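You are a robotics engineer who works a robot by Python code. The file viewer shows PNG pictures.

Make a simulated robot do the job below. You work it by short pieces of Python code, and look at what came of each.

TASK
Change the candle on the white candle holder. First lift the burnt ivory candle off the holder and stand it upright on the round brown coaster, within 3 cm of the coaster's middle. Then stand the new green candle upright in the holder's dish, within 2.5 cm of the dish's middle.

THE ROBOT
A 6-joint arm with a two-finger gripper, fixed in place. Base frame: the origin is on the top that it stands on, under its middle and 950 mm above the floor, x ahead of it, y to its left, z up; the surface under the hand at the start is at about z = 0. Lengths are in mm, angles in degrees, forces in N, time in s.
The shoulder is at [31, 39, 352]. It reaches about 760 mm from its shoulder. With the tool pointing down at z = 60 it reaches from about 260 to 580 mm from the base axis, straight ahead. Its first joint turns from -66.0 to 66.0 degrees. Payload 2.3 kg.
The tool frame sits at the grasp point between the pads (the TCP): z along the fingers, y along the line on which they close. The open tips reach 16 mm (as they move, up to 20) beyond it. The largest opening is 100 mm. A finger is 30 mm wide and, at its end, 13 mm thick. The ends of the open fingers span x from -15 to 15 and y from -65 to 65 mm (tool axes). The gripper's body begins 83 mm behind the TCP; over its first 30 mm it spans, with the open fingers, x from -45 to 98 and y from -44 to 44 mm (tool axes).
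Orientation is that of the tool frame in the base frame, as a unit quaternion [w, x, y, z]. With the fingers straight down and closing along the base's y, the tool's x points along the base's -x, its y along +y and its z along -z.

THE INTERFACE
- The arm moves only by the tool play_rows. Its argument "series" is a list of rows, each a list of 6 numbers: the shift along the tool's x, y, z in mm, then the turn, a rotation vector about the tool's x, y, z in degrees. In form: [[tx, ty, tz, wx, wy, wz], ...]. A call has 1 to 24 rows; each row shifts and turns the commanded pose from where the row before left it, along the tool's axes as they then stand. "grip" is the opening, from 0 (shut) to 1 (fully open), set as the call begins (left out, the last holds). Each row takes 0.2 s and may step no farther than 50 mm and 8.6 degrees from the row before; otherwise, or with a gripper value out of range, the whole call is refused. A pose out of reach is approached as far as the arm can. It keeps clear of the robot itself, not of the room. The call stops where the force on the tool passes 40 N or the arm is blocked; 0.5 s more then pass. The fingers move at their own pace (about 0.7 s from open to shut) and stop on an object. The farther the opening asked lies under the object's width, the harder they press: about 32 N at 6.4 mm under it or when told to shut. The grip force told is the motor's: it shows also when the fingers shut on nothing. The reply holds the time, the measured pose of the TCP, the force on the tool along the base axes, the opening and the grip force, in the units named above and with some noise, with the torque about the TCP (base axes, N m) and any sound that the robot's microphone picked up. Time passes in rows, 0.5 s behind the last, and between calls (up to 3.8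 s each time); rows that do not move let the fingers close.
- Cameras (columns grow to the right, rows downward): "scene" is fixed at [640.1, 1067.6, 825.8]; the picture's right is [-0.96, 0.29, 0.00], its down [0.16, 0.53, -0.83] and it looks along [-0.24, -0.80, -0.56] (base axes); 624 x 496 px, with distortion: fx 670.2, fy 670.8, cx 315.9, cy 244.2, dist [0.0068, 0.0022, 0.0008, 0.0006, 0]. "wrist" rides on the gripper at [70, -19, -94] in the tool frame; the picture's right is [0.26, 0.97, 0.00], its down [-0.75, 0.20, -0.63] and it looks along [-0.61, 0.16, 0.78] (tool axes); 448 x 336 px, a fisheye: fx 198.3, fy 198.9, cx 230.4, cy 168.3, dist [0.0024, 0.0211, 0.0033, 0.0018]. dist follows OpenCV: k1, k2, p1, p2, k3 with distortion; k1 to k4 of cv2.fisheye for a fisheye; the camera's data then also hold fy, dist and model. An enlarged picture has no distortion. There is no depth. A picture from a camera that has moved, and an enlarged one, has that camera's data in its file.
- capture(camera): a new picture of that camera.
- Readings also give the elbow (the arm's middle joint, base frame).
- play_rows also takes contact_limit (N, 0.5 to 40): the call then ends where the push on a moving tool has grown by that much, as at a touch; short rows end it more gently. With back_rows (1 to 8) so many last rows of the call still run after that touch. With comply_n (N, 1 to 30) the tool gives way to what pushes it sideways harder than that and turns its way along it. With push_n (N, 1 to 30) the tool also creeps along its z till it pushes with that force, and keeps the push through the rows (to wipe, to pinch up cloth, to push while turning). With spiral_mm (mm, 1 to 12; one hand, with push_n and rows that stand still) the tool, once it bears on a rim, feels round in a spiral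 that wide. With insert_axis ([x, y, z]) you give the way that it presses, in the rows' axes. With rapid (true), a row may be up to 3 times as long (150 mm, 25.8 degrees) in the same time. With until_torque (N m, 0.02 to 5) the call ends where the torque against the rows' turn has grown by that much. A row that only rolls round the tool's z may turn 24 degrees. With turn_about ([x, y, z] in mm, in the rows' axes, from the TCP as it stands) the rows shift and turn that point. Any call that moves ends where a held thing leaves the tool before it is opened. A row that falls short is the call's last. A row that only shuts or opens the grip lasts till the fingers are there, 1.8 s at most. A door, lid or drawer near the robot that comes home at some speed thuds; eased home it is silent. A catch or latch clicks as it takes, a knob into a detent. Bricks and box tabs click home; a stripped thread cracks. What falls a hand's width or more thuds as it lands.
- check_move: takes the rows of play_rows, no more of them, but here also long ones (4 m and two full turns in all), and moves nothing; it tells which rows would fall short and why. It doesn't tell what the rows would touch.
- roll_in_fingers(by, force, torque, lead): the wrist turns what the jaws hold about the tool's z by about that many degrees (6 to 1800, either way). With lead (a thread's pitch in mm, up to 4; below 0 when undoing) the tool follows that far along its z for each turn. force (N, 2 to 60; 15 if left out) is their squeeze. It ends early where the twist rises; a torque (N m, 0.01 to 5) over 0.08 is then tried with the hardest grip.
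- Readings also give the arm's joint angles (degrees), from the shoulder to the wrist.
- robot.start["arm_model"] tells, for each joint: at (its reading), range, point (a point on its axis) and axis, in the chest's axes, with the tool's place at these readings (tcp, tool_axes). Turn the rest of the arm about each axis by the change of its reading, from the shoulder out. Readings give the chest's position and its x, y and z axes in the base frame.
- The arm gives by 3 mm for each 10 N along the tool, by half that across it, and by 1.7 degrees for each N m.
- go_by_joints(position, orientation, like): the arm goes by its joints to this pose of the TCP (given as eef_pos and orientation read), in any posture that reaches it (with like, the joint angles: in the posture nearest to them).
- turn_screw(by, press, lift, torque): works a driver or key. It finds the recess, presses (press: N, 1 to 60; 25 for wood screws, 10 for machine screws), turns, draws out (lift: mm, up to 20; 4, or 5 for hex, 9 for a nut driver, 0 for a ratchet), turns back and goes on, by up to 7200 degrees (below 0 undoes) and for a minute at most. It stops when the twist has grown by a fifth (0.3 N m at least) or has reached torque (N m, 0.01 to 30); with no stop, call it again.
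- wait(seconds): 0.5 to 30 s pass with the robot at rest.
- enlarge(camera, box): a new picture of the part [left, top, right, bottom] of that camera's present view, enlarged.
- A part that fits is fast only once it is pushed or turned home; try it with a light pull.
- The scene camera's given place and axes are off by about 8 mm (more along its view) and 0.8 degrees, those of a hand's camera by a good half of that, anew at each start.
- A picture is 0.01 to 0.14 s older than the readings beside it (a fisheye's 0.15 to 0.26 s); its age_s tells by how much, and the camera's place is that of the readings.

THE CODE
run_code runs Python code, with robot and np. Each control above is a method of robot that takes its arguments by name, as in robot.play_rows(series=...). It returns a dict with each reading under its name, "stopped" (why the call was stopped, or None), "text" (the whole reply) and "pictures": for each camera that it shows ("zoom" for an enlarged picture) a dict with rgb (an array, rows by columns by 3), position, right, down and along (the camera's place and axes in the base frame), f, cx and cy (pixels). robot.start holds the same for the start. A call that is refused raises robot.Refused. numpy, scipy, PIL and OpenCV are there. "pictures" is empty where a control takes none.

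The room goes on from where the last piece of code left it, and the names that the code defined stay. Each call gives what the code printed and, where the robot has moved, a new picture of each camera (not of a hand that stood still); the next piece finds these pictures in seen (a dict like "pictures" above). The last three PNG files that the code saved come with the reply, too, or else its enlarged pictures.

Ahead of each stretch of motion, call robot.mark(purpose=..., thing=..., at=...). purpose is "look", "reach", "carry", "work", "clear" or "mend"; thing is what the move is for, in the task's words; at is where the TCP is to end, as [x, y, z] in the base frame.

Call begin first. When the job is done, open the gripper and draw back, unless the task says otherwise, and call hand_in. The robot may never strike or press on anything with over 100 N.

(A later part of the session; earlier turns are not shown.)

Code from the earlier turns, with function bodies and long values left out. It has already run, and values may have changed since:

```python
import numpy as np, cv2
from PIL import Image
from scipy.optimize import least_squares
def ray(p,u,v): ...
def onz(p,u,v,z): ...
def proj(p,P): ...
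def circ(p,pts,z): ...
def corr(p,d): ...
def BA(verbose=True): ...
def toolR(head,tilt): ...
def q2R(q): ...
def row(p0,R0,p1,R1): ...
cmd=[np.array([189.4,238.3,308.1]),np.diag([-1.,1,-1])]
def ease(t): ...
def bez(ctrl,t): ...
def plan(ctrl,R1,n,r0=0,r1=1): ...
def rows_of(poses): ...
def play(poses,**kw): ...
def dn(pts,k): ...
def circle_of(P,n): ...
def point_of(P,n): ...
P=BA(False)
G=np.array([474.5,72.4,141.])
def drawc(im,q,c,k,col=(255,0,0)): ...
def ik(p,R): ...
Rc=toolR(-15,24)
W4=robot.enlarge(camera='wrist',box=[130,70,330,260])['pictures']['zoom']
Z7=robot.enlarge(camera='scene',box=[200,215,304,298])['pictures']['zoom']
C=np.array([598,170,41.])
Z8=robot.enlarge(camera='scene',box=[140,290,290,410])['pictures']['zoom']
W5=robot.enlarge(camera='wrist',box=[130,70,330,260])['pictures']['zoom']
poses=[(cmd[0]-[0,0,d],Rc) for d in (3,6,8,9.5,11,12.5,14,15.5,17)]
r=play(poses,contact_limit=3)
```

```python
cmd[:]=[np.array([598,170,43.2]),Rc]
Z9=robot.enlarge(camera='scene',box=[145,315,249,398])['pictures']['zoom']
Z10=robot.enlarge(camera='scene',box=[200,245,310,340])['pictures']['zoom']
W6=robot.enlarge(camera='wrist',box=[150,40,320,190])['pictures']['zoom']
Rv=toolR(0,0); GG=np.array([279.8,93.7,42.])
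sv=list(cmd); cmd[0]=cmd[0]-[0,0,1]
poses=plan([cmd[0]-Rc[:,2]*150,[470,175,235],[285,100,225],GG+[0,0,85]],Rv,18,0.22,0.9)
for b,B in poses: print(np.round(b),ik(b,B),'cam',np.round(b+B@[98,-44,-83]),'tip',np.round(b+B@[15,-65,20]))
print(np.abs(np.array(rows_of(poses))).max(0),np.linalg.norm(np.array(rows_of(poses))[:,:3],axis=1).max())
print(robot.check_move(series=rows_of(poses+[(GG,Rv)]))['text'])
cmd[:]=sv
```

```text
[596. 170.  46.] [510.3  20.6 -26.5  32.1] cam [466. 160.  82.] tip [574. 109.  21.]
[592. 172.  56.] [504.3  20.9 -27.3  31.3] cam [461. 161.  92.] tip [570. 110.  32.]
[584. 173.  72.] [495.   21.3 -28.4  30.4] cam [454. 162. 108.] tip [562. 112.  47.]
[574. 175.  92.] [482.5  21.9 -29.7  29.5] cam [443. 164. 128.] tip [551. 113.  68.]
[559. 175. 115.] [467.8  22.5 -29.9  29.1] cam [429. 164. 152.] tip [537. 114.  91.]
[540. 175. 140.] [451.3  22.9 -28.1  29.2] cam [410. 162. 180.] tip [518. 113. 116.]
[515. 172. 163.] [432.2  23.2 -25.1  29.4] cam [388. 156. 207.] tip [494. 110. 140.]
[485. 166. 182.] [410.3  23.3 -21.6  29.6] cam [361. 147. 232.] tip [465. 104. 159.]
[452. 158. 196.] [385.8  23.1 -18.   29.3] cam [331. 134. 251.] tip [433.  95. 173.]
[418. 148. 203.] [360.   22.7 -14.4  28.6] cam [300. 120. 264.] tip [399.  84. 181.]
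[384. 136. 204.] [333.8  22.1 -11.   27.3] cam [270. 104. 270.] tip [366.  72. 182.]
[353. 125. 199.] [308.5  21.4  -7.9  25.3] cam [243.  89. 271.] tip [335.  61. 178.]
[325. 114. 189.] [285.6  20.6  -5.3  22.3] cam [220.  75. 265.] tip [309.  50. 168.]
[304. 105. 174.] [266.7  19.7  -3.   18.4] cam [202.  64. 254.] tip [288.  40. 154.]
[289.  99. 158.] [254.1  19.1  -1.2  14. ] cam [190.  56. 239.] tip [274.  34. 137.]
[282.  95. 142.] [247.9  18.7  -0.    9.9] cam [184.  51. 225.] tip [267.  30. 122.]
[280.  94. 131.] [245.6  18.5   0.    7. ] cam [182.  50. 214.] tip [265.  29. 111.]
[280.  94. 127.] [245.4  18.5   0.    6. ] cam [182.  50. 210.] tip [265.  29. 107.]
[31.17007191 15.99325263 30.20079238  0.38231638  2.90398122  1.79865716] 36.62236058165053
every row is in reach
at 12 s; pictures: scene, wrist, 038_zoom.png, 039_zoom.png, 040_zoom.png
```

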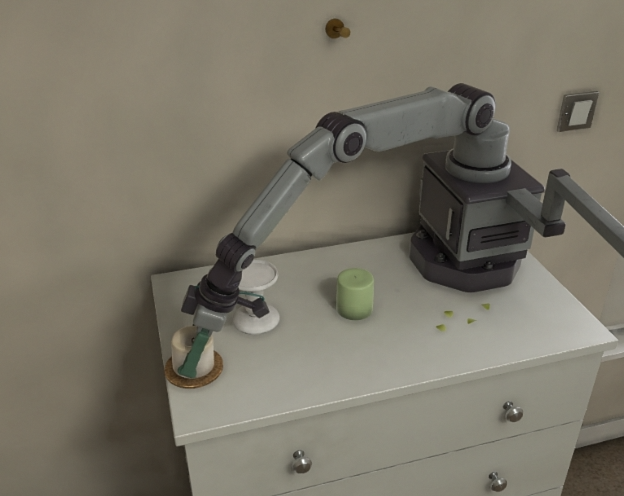

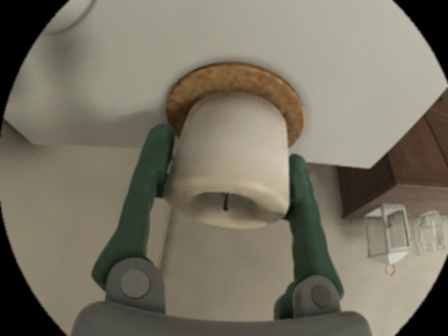

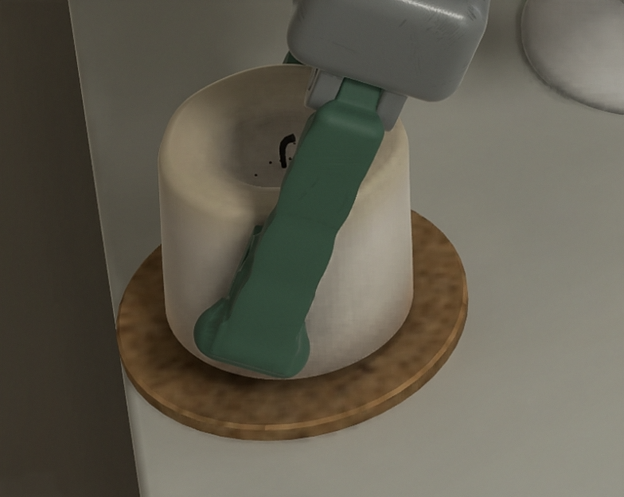

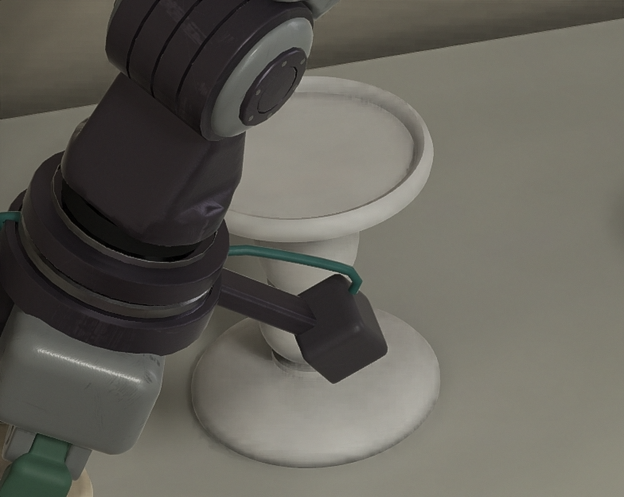

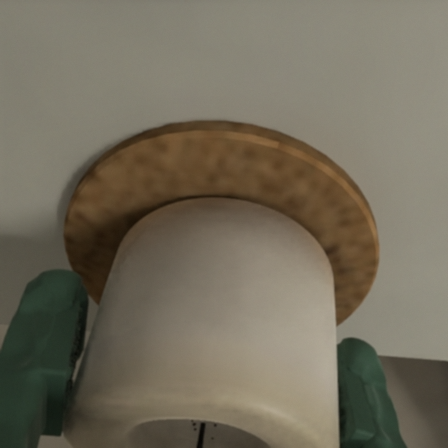

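```python
robot.mark(purpose='clear',thing='burnt ivory candle',at=[560,175,115])
r=play([(cmd[0]-[0,0,1],Rc)]*2,grip=1)
Rv=toolR(10,-15); GG=np.array([279.8,93.7,43.])+np.array([*Rv[:2,2],0])*10
print(GG,ik(GG,Rv),ik([470,70.5,148],Rv))
poses=plan([cmd[0]-Rc[:,2]*150,[470,185,235],GG-Rv[:,2]*180,GG-Rv[:,2]*80],Rv,17,0.25,0.95)
for b,B in poses: print(np.round(b),ik(b,B),'cam',np.round(b+B@[98,-44,-83]),'tip',np.round(b+B@[-15,-65,20]))
print(np.abs(np.array(rows_of(poses))).max(0),np.linalg.norm(np.array(rows_of(poses))[:,:3],axis=1).max())
print(robot.check_move(series=rows_of(poses+[(GG,Rv),(np.array([400,80,200.]),Rv),(np.array([470,70.5,145]),Rv)]))['text'])
```

```text
t: 12.5
eef_pos: [598.4, 170.8, 42.6]
orientation: [0.204, 0.125, 0.97, -0.026]
ft_force: [0.6, 0.2, -0.5]
moment: [0.03, -0.01, 0.0]
opening: 100.3
grasp_force: 0.1
joint angles: [-20.4, 80.9, 0.0, 49.2, -25.4, 32.8, 54.6]
elbow: [327.2, 120.3, 374.8]
joints allow a turn about the tool's z of: [110.0, -220.0]
chest position: [-0.0, 0.9, 352.4]
chest axes: [[1.0, 0.0, 0.0], [0.0, 1.0, 0.0], [0.0, 0.0, 1.0]]
[277.25112998  93.25056544  43.        ] [314.7  17.2   6.5  16.7] [ 4.804e+02  8.700e+00 -4.000e-01  6.820e+01]
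[596. 170.  46.] [510.1  20.6 -26.5  32.1] cam [466. 160.  82.] tip [601. 102.  34.]
[591. 172.  57.] [503.8  20.9 -27.4  31.3] cam [461. 161.  93.] tip [596. 103.  45.]
[583. 173.  74.] [493.9  21.4 -28.5  30.3] cam [453. 163. 110.] tip [588. 105.  62.]
[572. 175.  95.] [480.8  22.  -29.9  29.5] cam [441. 165. 131.] tip [576. 107.  83.]
[556. 177. 120.] [465.5  22.7 -30.1  29.1] cam [426. 165. 157.] tip [561. 108. 107.]
[536. 177. 145.] [450.   23.2 -27.1  30. ] cam [407. 163. 186.] tip [541. 108. 133.]
[510. 174. 169.] [433.4  23.3 -22.2  31.7] cam [384. 156. 217.] tip [517. 106. 156.]
[479. 167. 187.] [414.8  23.1 -16.7  33.6] cam [358. 144. 243.] tip [488.  99. 173.]
[445. 157. 198.] [394.7  22.4 -11.6  35.3] cam [330. 128. 263.] tip [456.  90. 183.]
[410. 144. 200.] [374.4  21.4  -7.1  36.5] cam [303. 109. 275.] tip [424.  78. 184.]
[378. 131. 195.] [355.3  20.2  -3.5  37.2] cam [279.  90. 279.] tip [394.  65. 178.]
[350. 119. 184.] [339.2  19.   -0.9  37. ] cam [261.  73. 275.] tip [367.  54. 165.]
[328. 109. 169.] [327.5  18.    1.   36.2] cam [248.  58. 266.] tip [346.  45. 148.]
[312. 102. 151.] [321.4  17.3   2.2  35. ] cam [240.  49. 253.] tip [332.  39. 129.]
[303.  98. 135.] [319.9  16.9   2.9  33.9] cam [236.  43. 240.] tip [323.  36. 113.]
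[299.  97. 124.] [319.6  16.8   3.3  32.7] cam [234.  41. 230.] tip [319.  35. 101.]
[298.  97. 120.] [318.8  16.8   3.3  31.8] cam [233.  41. 226.] tip [318.  34.  97.]
[31.93817918 16.36805438 31.21219545  0.25078632  4.81283042  3.1865423 ] 37.22181800230705
every row is in reach
at 13 s; pictures: scene, wrist
```

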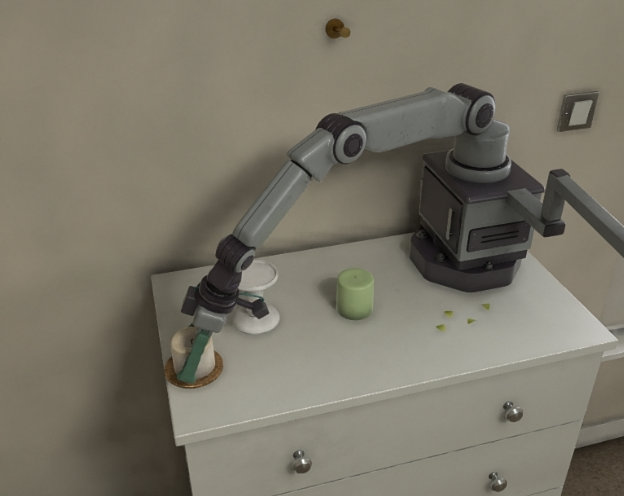

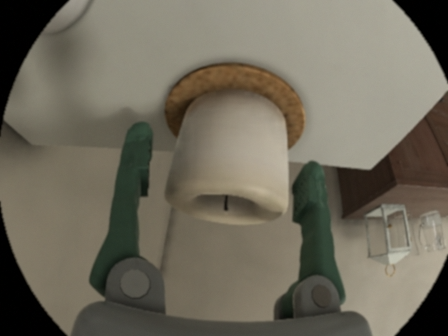

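```python
poses=plan([cmd[0]-Rc[:,2]*170,[485,205,240],GG-Rv[:,2]*180,GG-Rv[:,2]*75],Rv,17,0.25,0.95)
print(np.linalg.norm(np.array(rows_of(poses))[:,:3],axis=1).max())
robot.mark(purpose='reach',thing='new green candle',at=np.round(GG,1).tolist())
r=play(poses); r4=r
W7=robot.enlarge(camera='wrist',box=[150,50,320,200])['pictures']['zoom']
im=cv2.resize(W7['rgb'],None,fx=2,fy=2); q=corr(W7,P['cw'])
for n in ('gb','gt'): drawc(im,q,circle_of(P,n),2)
Image.fromarray(im).save('a.png')
Z11=robot.enlarge(camera='scene',box=[145,315,249,398])['pictures']['zoom']; Image.fromarray(Z11['rgb']).save('b.png')
print(cmd[0])
```

```text
38.39730302586628
t: 16.4
eef_pos: [297.1, 96.6, 117.8]
orientation: [-0.133, -0.088, 0.987, -0.011]
ft_force: [-0.6, -0.8, -0.7]
moment: [0.01, 0.0, 0.01]
opening: 100.3
grasp_force: 0.1
joint angles: [-16.7, 43.7, 0.0, 119.7, 3.6, 31.8, 3.3]
elbow: [261.6, 76.6, 549.3]
joints allow a turn about the tool's z of: [170.0, -170.0]
chest position: [-0.0, 0.9, 352.4]
chest axes: [[1.0, 0.0, 0.0], [0.0, 1.0, 0.0], [0.0, 0.0, 1.0]]
[296.36765515  96.62132461 115.44443697]
at 16 s; pictures: scene, wrist, a.png, b.png
```

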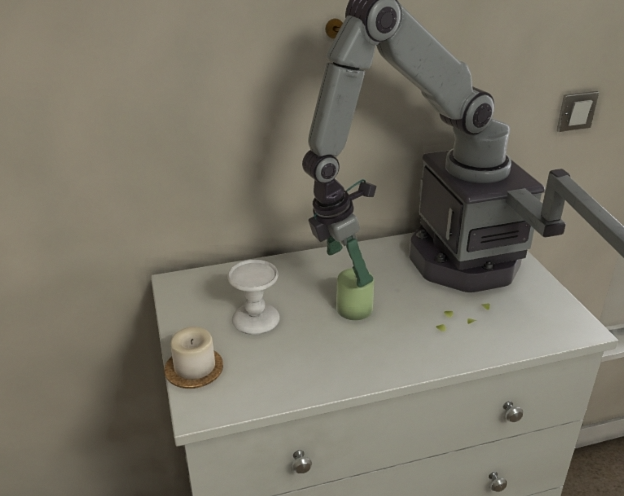

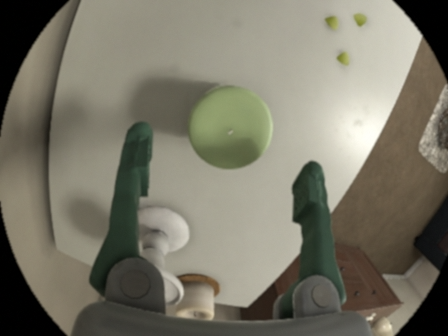

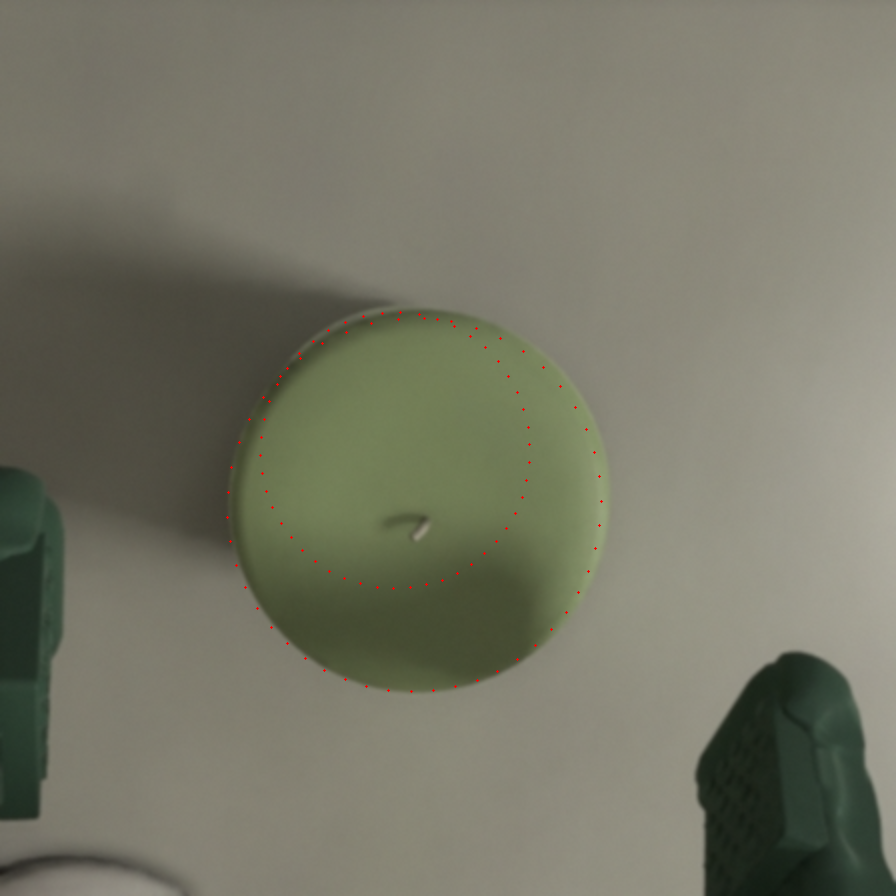

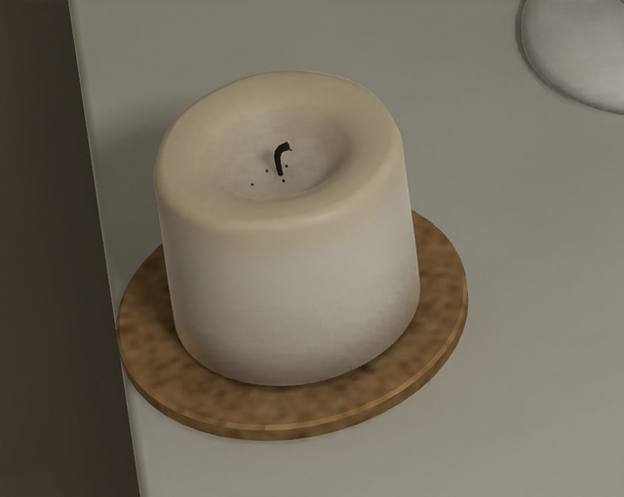

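```python
q=corr(W7,P['cw'])
gc=circ(q,dn([(229,510),(260,400),(420,309),(545,357),(610,495),(560,627),(420,692),(285,640)],2),71)[0]; print(gc)
GG=np.array([gc[0],gc[1],42.])+np.array([*Rv[:2,2],0])*10
robot.mark(purpose='reach',thing='new green candle',at=np.round(GG,1).tolist())
r=play(plan([GG-Rv[:,2]*40,GG],Rv,7))
if not r['stopped'] and np.linalg.norm(np.array(r['eef_pos'])-GG)<4:
    r=play([tuple(cmd)]*2,grip=0.58); r5=r
    W8=robot.enlarge(camera='wrist',box=[130,90,330,280])['pictures']['zoom']
    Z12=robot.enlarge(camera='scene',box=[305,245,409,335])['pictures']['zoom']
    Z13=robot.enlarge(camera='scene',box=[200,245,310,340])['pictures']['zoom']
```

```text
[279.3  94.8  35. ]
t: 18.3
eef_pos: [276.8, 93.5, 43.9]
orientation: [-0.133, -0.088, 0.987, -0.011]
ft_force: [0.5, 0.3, 0.1]
moment: [0.0, -0.02, 0.04]
opening: 100.3
grasp_force: 0.0
joint angles: [-17.2, 57.0, 0.0, 121.0, 6.7, 17.3, 0.4]
elbow: [299.5, 90.8, 490.4]
joints allow a turn about the tool's z of: [170.0, -170.0]
chest position: [-0.0, 0.9, 352.4]
chest axes: [[1.0, 0.0, 0.0], [0.0, 1.0, 0.0], [0.0, 0.0, 1.0]]
t: 19.2
eef_pos: [276.9, 93.5, 43.9]
orientation: [-0.132, -0.087, 0.987, -0.01]
ft_force: [0.0, 0.8, -1.5]
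mean force: [0.0, 0.22, 0.12]
moment: [0.0, -0.01, -0.04]
opening: 76.0
grasp_force: 31.9
joint angles: [-17.1, 57.0, 0.0, 121.0, 6.7, 17.3, 0.3]
elbow: [299.5, 90.8, 490.4]
joints allow a turn about the tool's z of: [170.0, -170.0]
chest position: [-0.0, 0.9, 352.4]
chest axes: [[1.0, 0.0, 0.0], [0.0, 1.0, 0.0], [0.0, 0.0, 1.0]]
at 19 s; pictures: scene, wrist, 052_zoom.png, 053_zoom.png, 054_zoom.png
```

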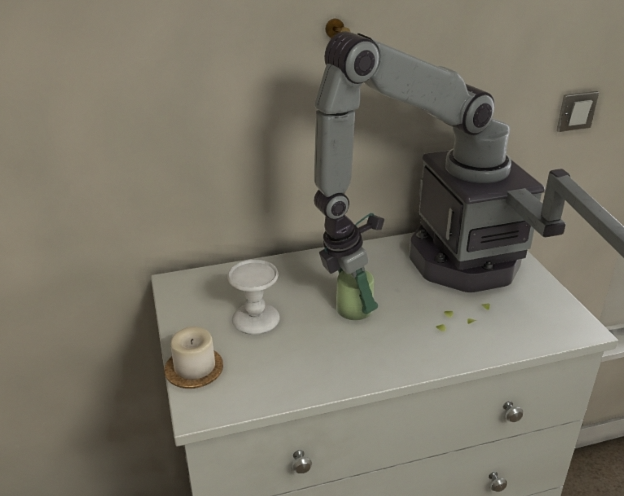

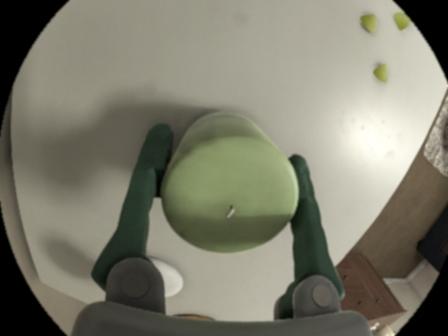

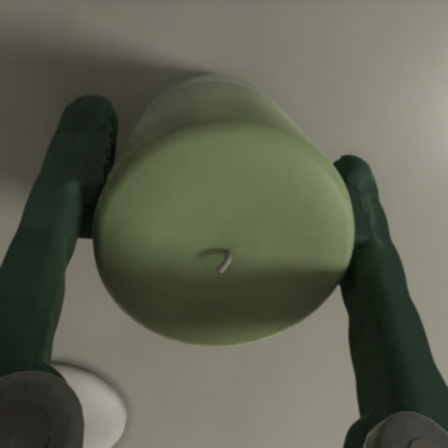

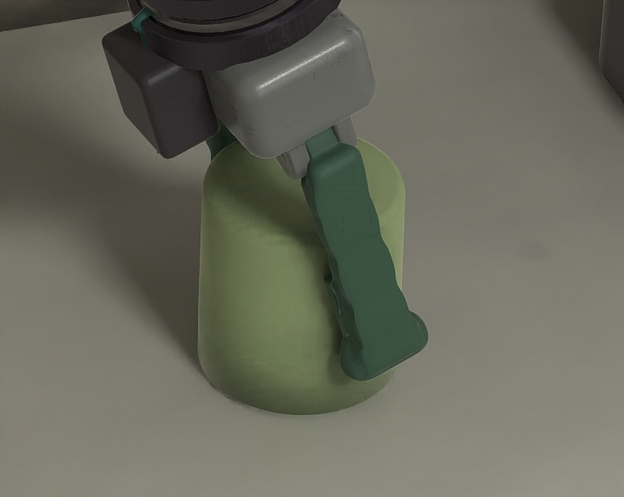

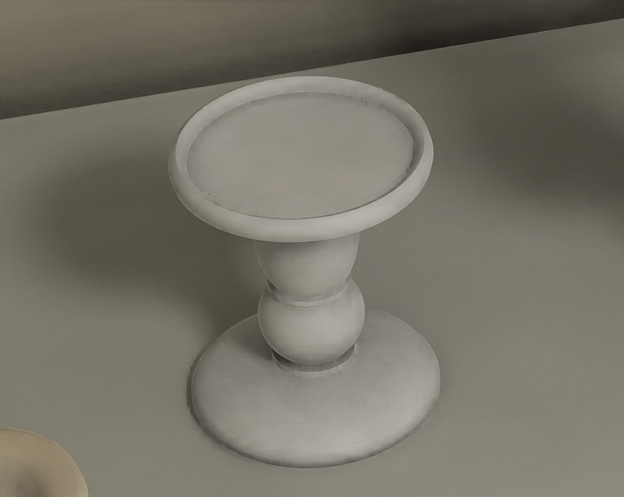

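```python
q=corr(Z13,P['cs'])
print('base',circ(q,[(191,392),(212,435),(262,461),(315,467),(375,455),(425,420),(440,382)],1.5))
print('rim',circ(q,[(175,160),(195,117),(250,86),(315,78),(385,96),(424,142),(400,187),(340,214),(280,219),(210,203)],107.5))
for z in (101,102,103,104,105): print('floor',z,circ(q,[(187,165),(208,126),(255,100),(315,92),(380,109),(413,147)],z))
H=np.array([467.5,71.0,146.])
poses=plan([GG+[0,0,110],[330,88,225],[468,71,245],H+[0,0,12]],Rv,16)
for b,B in poses: print(np.round(b),'gap to dish',round(np.hypot(b[0]+2.4-470,b[1]-70.6)-80),'bottom',round(b[2]-42))
print(robot.check_move(series=rows_of(poses))['text'])
robot.mark(purpose='carry',thing='new green candle',at=H.tolist())
assert all(np.hypot(b[0]+2.4-470,b[1]-70.6)-80>25 or b[2]-42>130 or np.hypot(b[0]-H[0],b[1]-H[1])<8 for b,B in poses)
r=play(poses); r6=r
W9=robot.enlarge(camera='wrist',box=[130,90,330,280])['pictures']['zoom']
Z14=robot.enlarge(camera='scene',box=[200,220,304,303])['pictures']['zoom']
Image.fromarray((255*(W9['rgb']/255.)**0.8).astype(np.uint8)).resize((896,896),Image.LANCZOS).save('a.png'); Image.fromarray(Z14['rgb']).save('b.png')
```

```text
base (array([469.3,  70.6,  44.9]), np.float64(0.3))
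rim (array([470. ,  70.8,  42.7]), np.float64(0.7))
floor 101 (array([469.1,  66.8,  39.1]), np.float64(0.5))
floor 102 (array([469.4,  68.2,  39. ]), np.float64(0.5))
floor 103 (array([469.6,  69.6,  39. ]), np.float64(0.5))
floor 104 (array([469.8,  71. ,  38.9]), np.float64(0.5))
floor 105 (array([470.1,  72.5,  38.9]), np.float64(0.5))
[277.  94.  46.] gap to dish 112 bottom 4
[277.  94.  56.] gap to dish 112 bottom 14
[278.  94.  72.] gap to dish 111 bottom 30
[282.  94.  93.] gap to dish 107 bottom 51
[289.  93. 117.] gap to dish 100 bottom 75
[300.  92. 142.] gap to dish 89 bottom 100
[318.  89. 166.] gap to dish 71 bottom 124
[340.  87. 186.] gap to dish 48 bottom 144
[367.  83. 201.] gap to dish 22 bottom 159
[395.  80. 209.] gap to dish -7 bottom 167
[422.  77. 209.] gap to dish -34 bottom 167
[445.  74. 201.] gap to dish -57 bottom 159
[460.  72. 187.] gap to dish -72 bottom 145
[466.  71. 172.] gap to dish -78 bottom 130
[467.  71. 162.] gap to dish -80 bottom 120
[468.  71. 158.] gap to dish -80 bottom 116
every row is in reach
t: 22.9
eef_pos: [468.1, 71.8, 158.7]
orientation: [-0.132, -0.087, 0.987, -0.011]
ft_force: [0.1, 0.3, -2.6]
moment: [0.0, 0.03, 0.02]
opening: 76.0
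grasp_force: 32.3
joint angles: [-8.6, 58.6, 0.0, 67.1, -0.3, 69.6, -1.4]
elbow: [311.9, 48.5, 484.0]
joints allow a turn about the tool's z of: [170.0, -170.0]
chest position: [-0.0, 0.9, 352.4]
chest axes: [[1.0, 0.0, 0.0], [0.0, 1.0, 0.0], [0.0, 0.0, 1.0]]
at 23 s; pictures: scene, wrist, a.png, b.png
```

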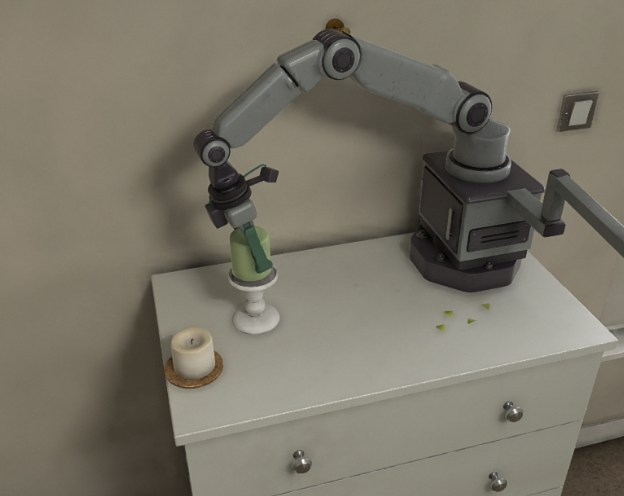

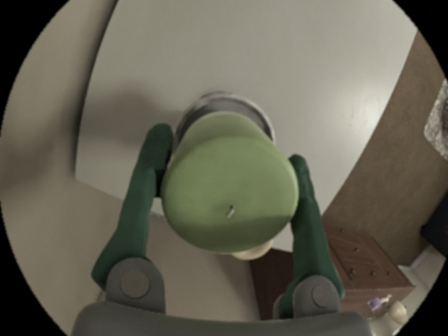

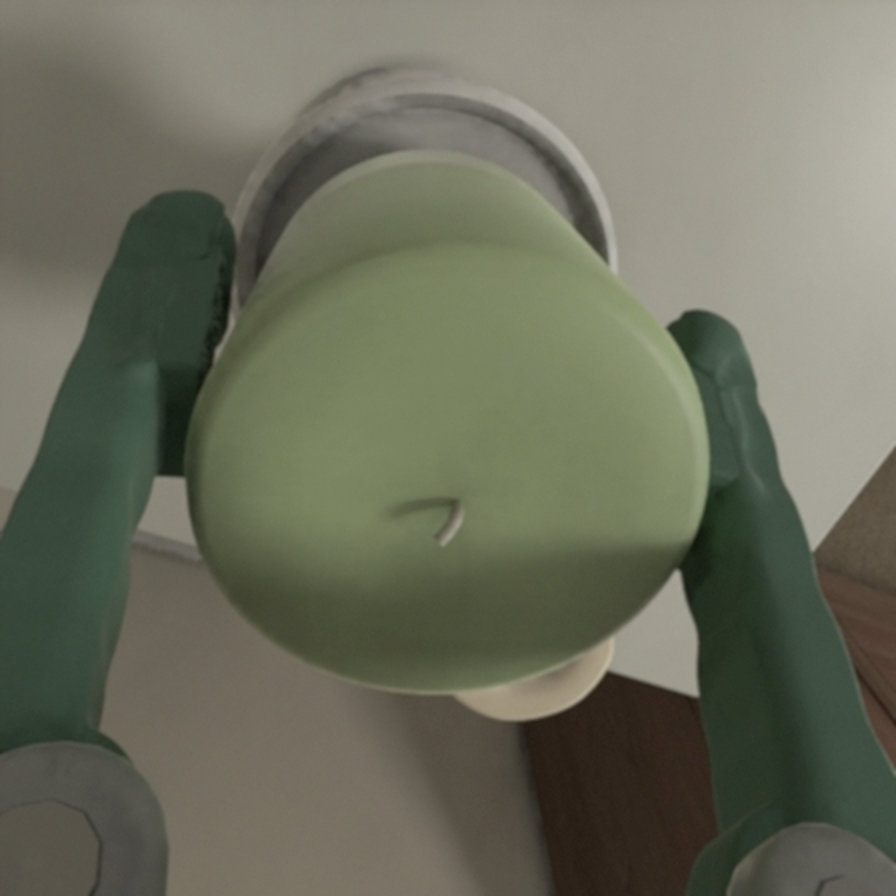

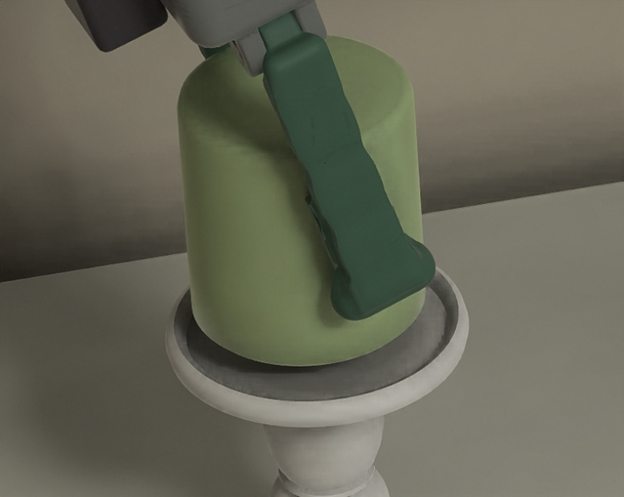

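```python
def circR(p,pts,z,R,c0):
    X=np.array([onz(p,u,v,z)[:2] for u,v in pts]); r=least_squares(lambda c:np.linalg.norm(X-c,axis=1)-R,c0); return np.round(r.x,1),np.round(r.fun,1)
q=corr(W9,P['cw'])
print('rim w',circR(q,dn([(238,290),(242,235),(270,168),(330,115),(420,92),(500,110),(565,162),(602,225)],2),107.5,42.7,[470,70]))
print('top w',circ(q,dn([(186,470),(215,580),(300,660),(430,693),(560,668),(660,597),(709,470),(205,385)],2),114.8+70.5))
print('bot w',circR(q,dn([(300,208),(345,170),(420,149),(490,162),(535,191)],2),116.5,34.7,[470,70]))
q=corr(Z14,P['cs'])
print('bot s',circR(q,[(194,315),(212,343),(250,361),(295,366),(350,360),(395,339),(420,312)],116.3,34.7,[470,70]))
```

```text
rim w (array([469.2,  69.2]), array([ 0. , -0.2,  0.2,  0.2,  0.1, -0.2, -0.5,  0.6]))
top w (array([474.3,  72.3,  36.3]), np.float64(0.5))
bot w (array([471.2,  70.1]), array([ 0. , -0. , -0. , -0. ,  0.1]))
bot s (array([472.4,  72.7]), array([-0.3,  0.2,  0.3, -0.3,  0.1, -0.2,  0.1]))
at 23 s; pictures: none, as the robot has not moved
```

```python
b0=cmd[0].copy(); dxy=np.array([-2.0,-1.2,0])
poses=[(b0+dxy*k-[0,0,d],Rv) for k,d in ((.6,2.5),(1,5.5),(1,8),(1,9.7),(1,11),(1,12),(1,13),(1,14),(1,15),(1,16),(1,17))]
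r=play(poses,contact_limit=3); r7=r
Z15=robot.enlarge(camera='scene',box=[200,220,304,303])['pictures']['zoom']
W10=robot.enlarge(camera='wrist',box=[130,90,330,280])['pictures']['zoom']
```

```text
t: 24.9
eef_pos: [467.1, 69.0, 147.3]
orientation: [-0.132, -0.087, 0.987, -0.01]
ft_force: [0.3, -1.2, -1.9]
moment: [-0.02, 0.01, 0.02]
opening: 76.0
grasp_force: 32.0
joint angles: [-8.6, 59.4, 0.0, 68.2, -0.3, 67.7, -1.4]
elbow: [316.0, 47.2, 480.0]
joints allow a turn about the tool's z of: [170.0, -170.0]
chest position: [-0.0, 0.9, 352.4]
chest axes: [[1.0, 0.0, 0.0], [0.0, 1.0, 0.0], [0.0, 0.0, 1.0]]
stopped in row 8: the force on the tool changed by as much as was asked; the commanded pose now lies on the row's line, as far along as the tool got
at 25 s; pictures: scene, wrist, 062_zoom.png, 063_zoom.png
```

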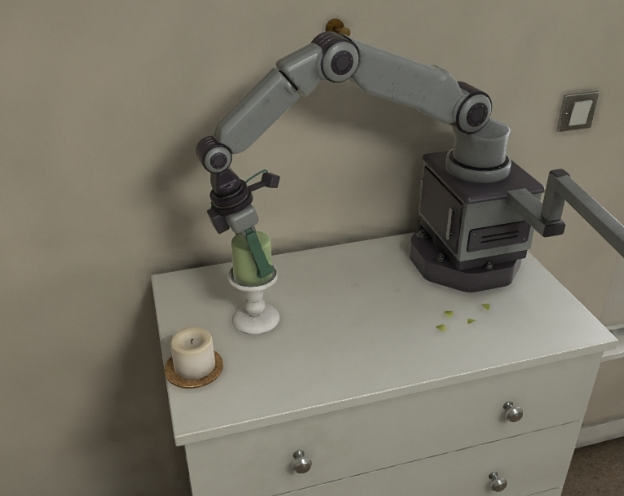

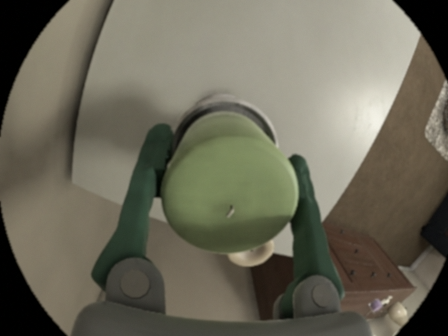

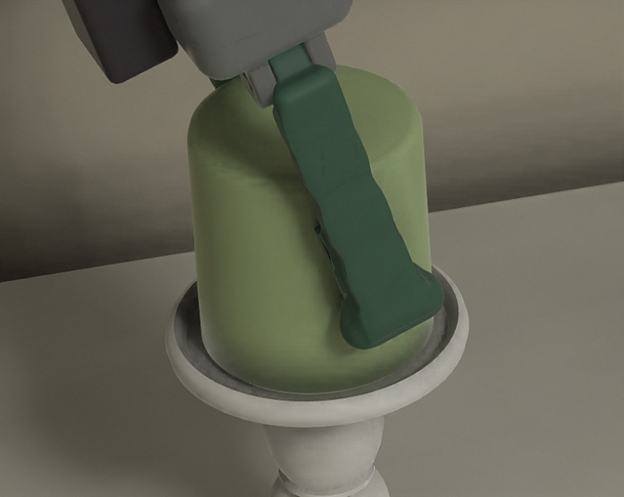

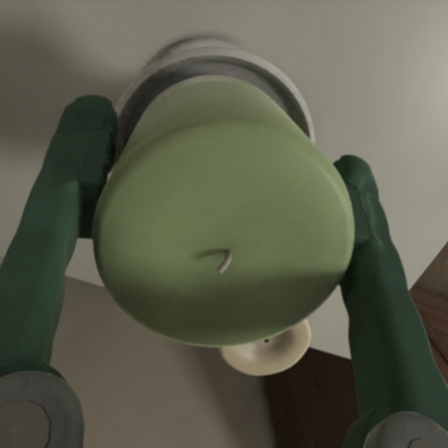

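```python
cmd[1]=Rv
end=np.array([440,70,275.])
robot.mark(purpose='clear',thing='new green candle',at=end.tolist())
r=play([(cmd[0]-[0,0,0.5],Rv)]*2,grip=1)
assert r['opening']>97 and not r['stopped']
r=play(plan([cmd[0]+[0,0,95],end],Rv,8))
Z16=robot.enlarge(camera='scene',box=[200,225,310,340])['pictures']['zoom']
Z17=robot.enlarge(camera='scene',box=[145,315,249,398])['pictures']['zoom']
W11=robot.enlarge(camera='wrist',box=[160,70,310,230])['pictures']['zoom']
```

```text
t: 26.1
eef_pos: [466.1, 70.9, 146.8]
orientation: [-0.132, -0.087, 0.987, -0.01]
ft_force: [-0.1, 0.3, -0.2]
moment: [0.02, -0.02, 0.0]
opening: 99.6
grasp_force: 0.1
joint angles: [-8.6, 59.5, 0.0, 68.2, -0.3, 67.6, -1.4]
elbow: [316.6, 47.7, 478.3]
joints allow a turn about the tool's z of: [170.0, -170.0]
chest position: [-0.0, 0.9, 352.4]
chest axes: [[1.0, 0.0, 0.0], [0.0, 1.0, 0.0], [0.0, 0.0, 1.0]]
t: 28.0
eef_pos: [439.5, 70.0, 276.8]
orientation: [-0.132, -0.089, 0.987, -0.011]
ft_force: [0.8, 0.7, 0.6]
moment: [0.03, 0.0, -0.01]
opening: 99.6
grasp_force: 0.0
joint angles: [-9.1, 42.0, 0.0, 71.6, -0.1, 81.6, -1.0]
elbow: [267.1, 40.1, 556.2]
joints allow a turn about the tool's z of: [170.0, -170.0]
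chest position: [-0.0, 0.9, 352.4]
chest axes: [[1.0, 0.0, 0.0], [0.0, 1.0, 0.0], [0.0, 0.0, 1.0]]
at 28 s; pictures: scene, wrist, 067_zoom.png, 068_zoom.png, 069_zoom.png
```

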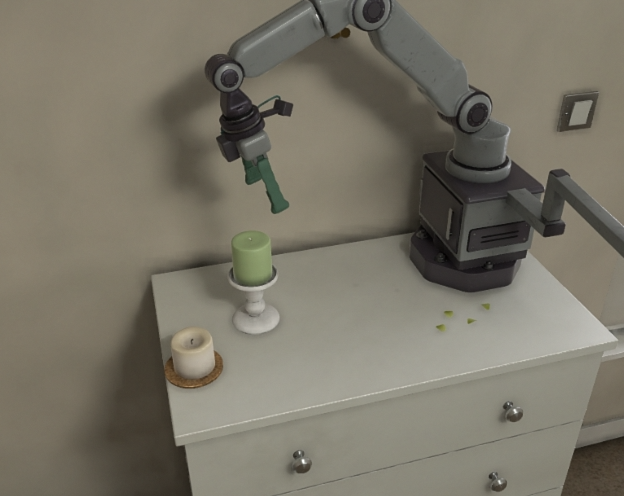

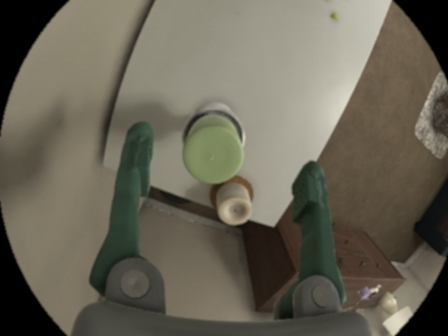

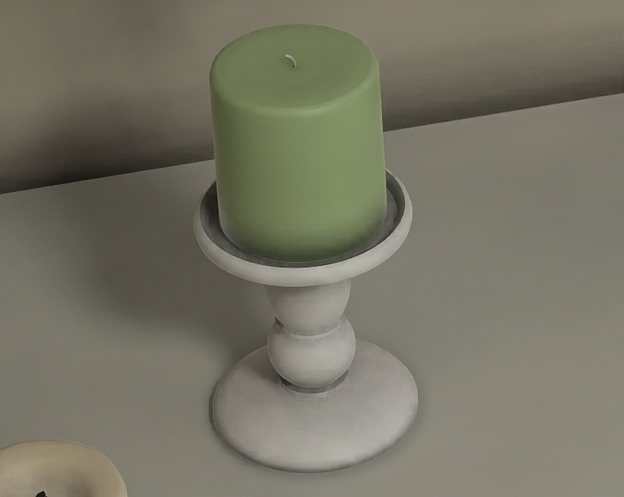

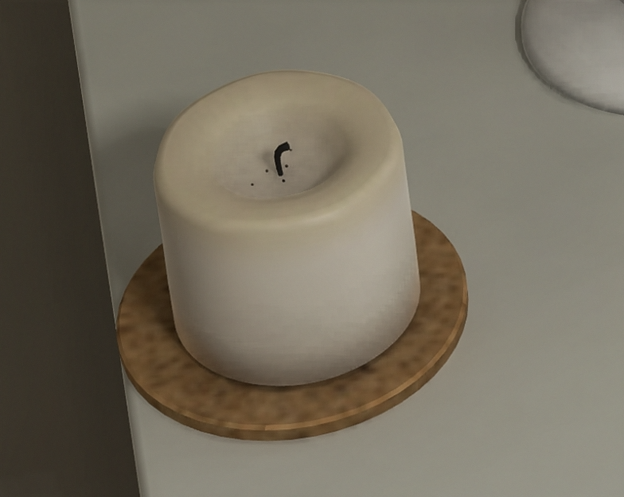

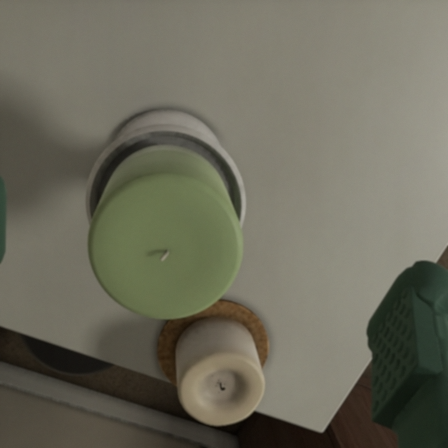

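```python
q=corr(Z16,P['cs'])
print('green bottom',circR(q,[(221,225),(240,248),(270,259),(302,262),(345,255),(375,236)],105,34.7,[470,70])[0])
print('holder base',circ(q,[(212,408),(228,443),(268,466),(312,472),(365,462),(405,433),(418,400)],1.5))
q=corr(Z17,P['cs'])
print('ivory bottom',circR(q,[(177,333),(200,364),(240,381),(285,385),(340,374),(390,347),(417,310)],6.5,34.7,[599,170])[0])
print('coaster',circ(q,[(118,322),(150,253),(467,282),(440,362),(360,412),(260,429),(170,407),(130,367),(440,229)],4.7))
```

```text
green bottom [469.3  71.5]
holder base (array([469.2,  70.4,  44.9]), np.float64(0.6))
ivory bottom [598.1 170.5]
coaster (array([599.1, 170. ,  50.1]), np.float64(0.6))
at 28 s; pictures: none, as the robot has not moved
```

Request:
hand_in()

```text
Handed in.
```

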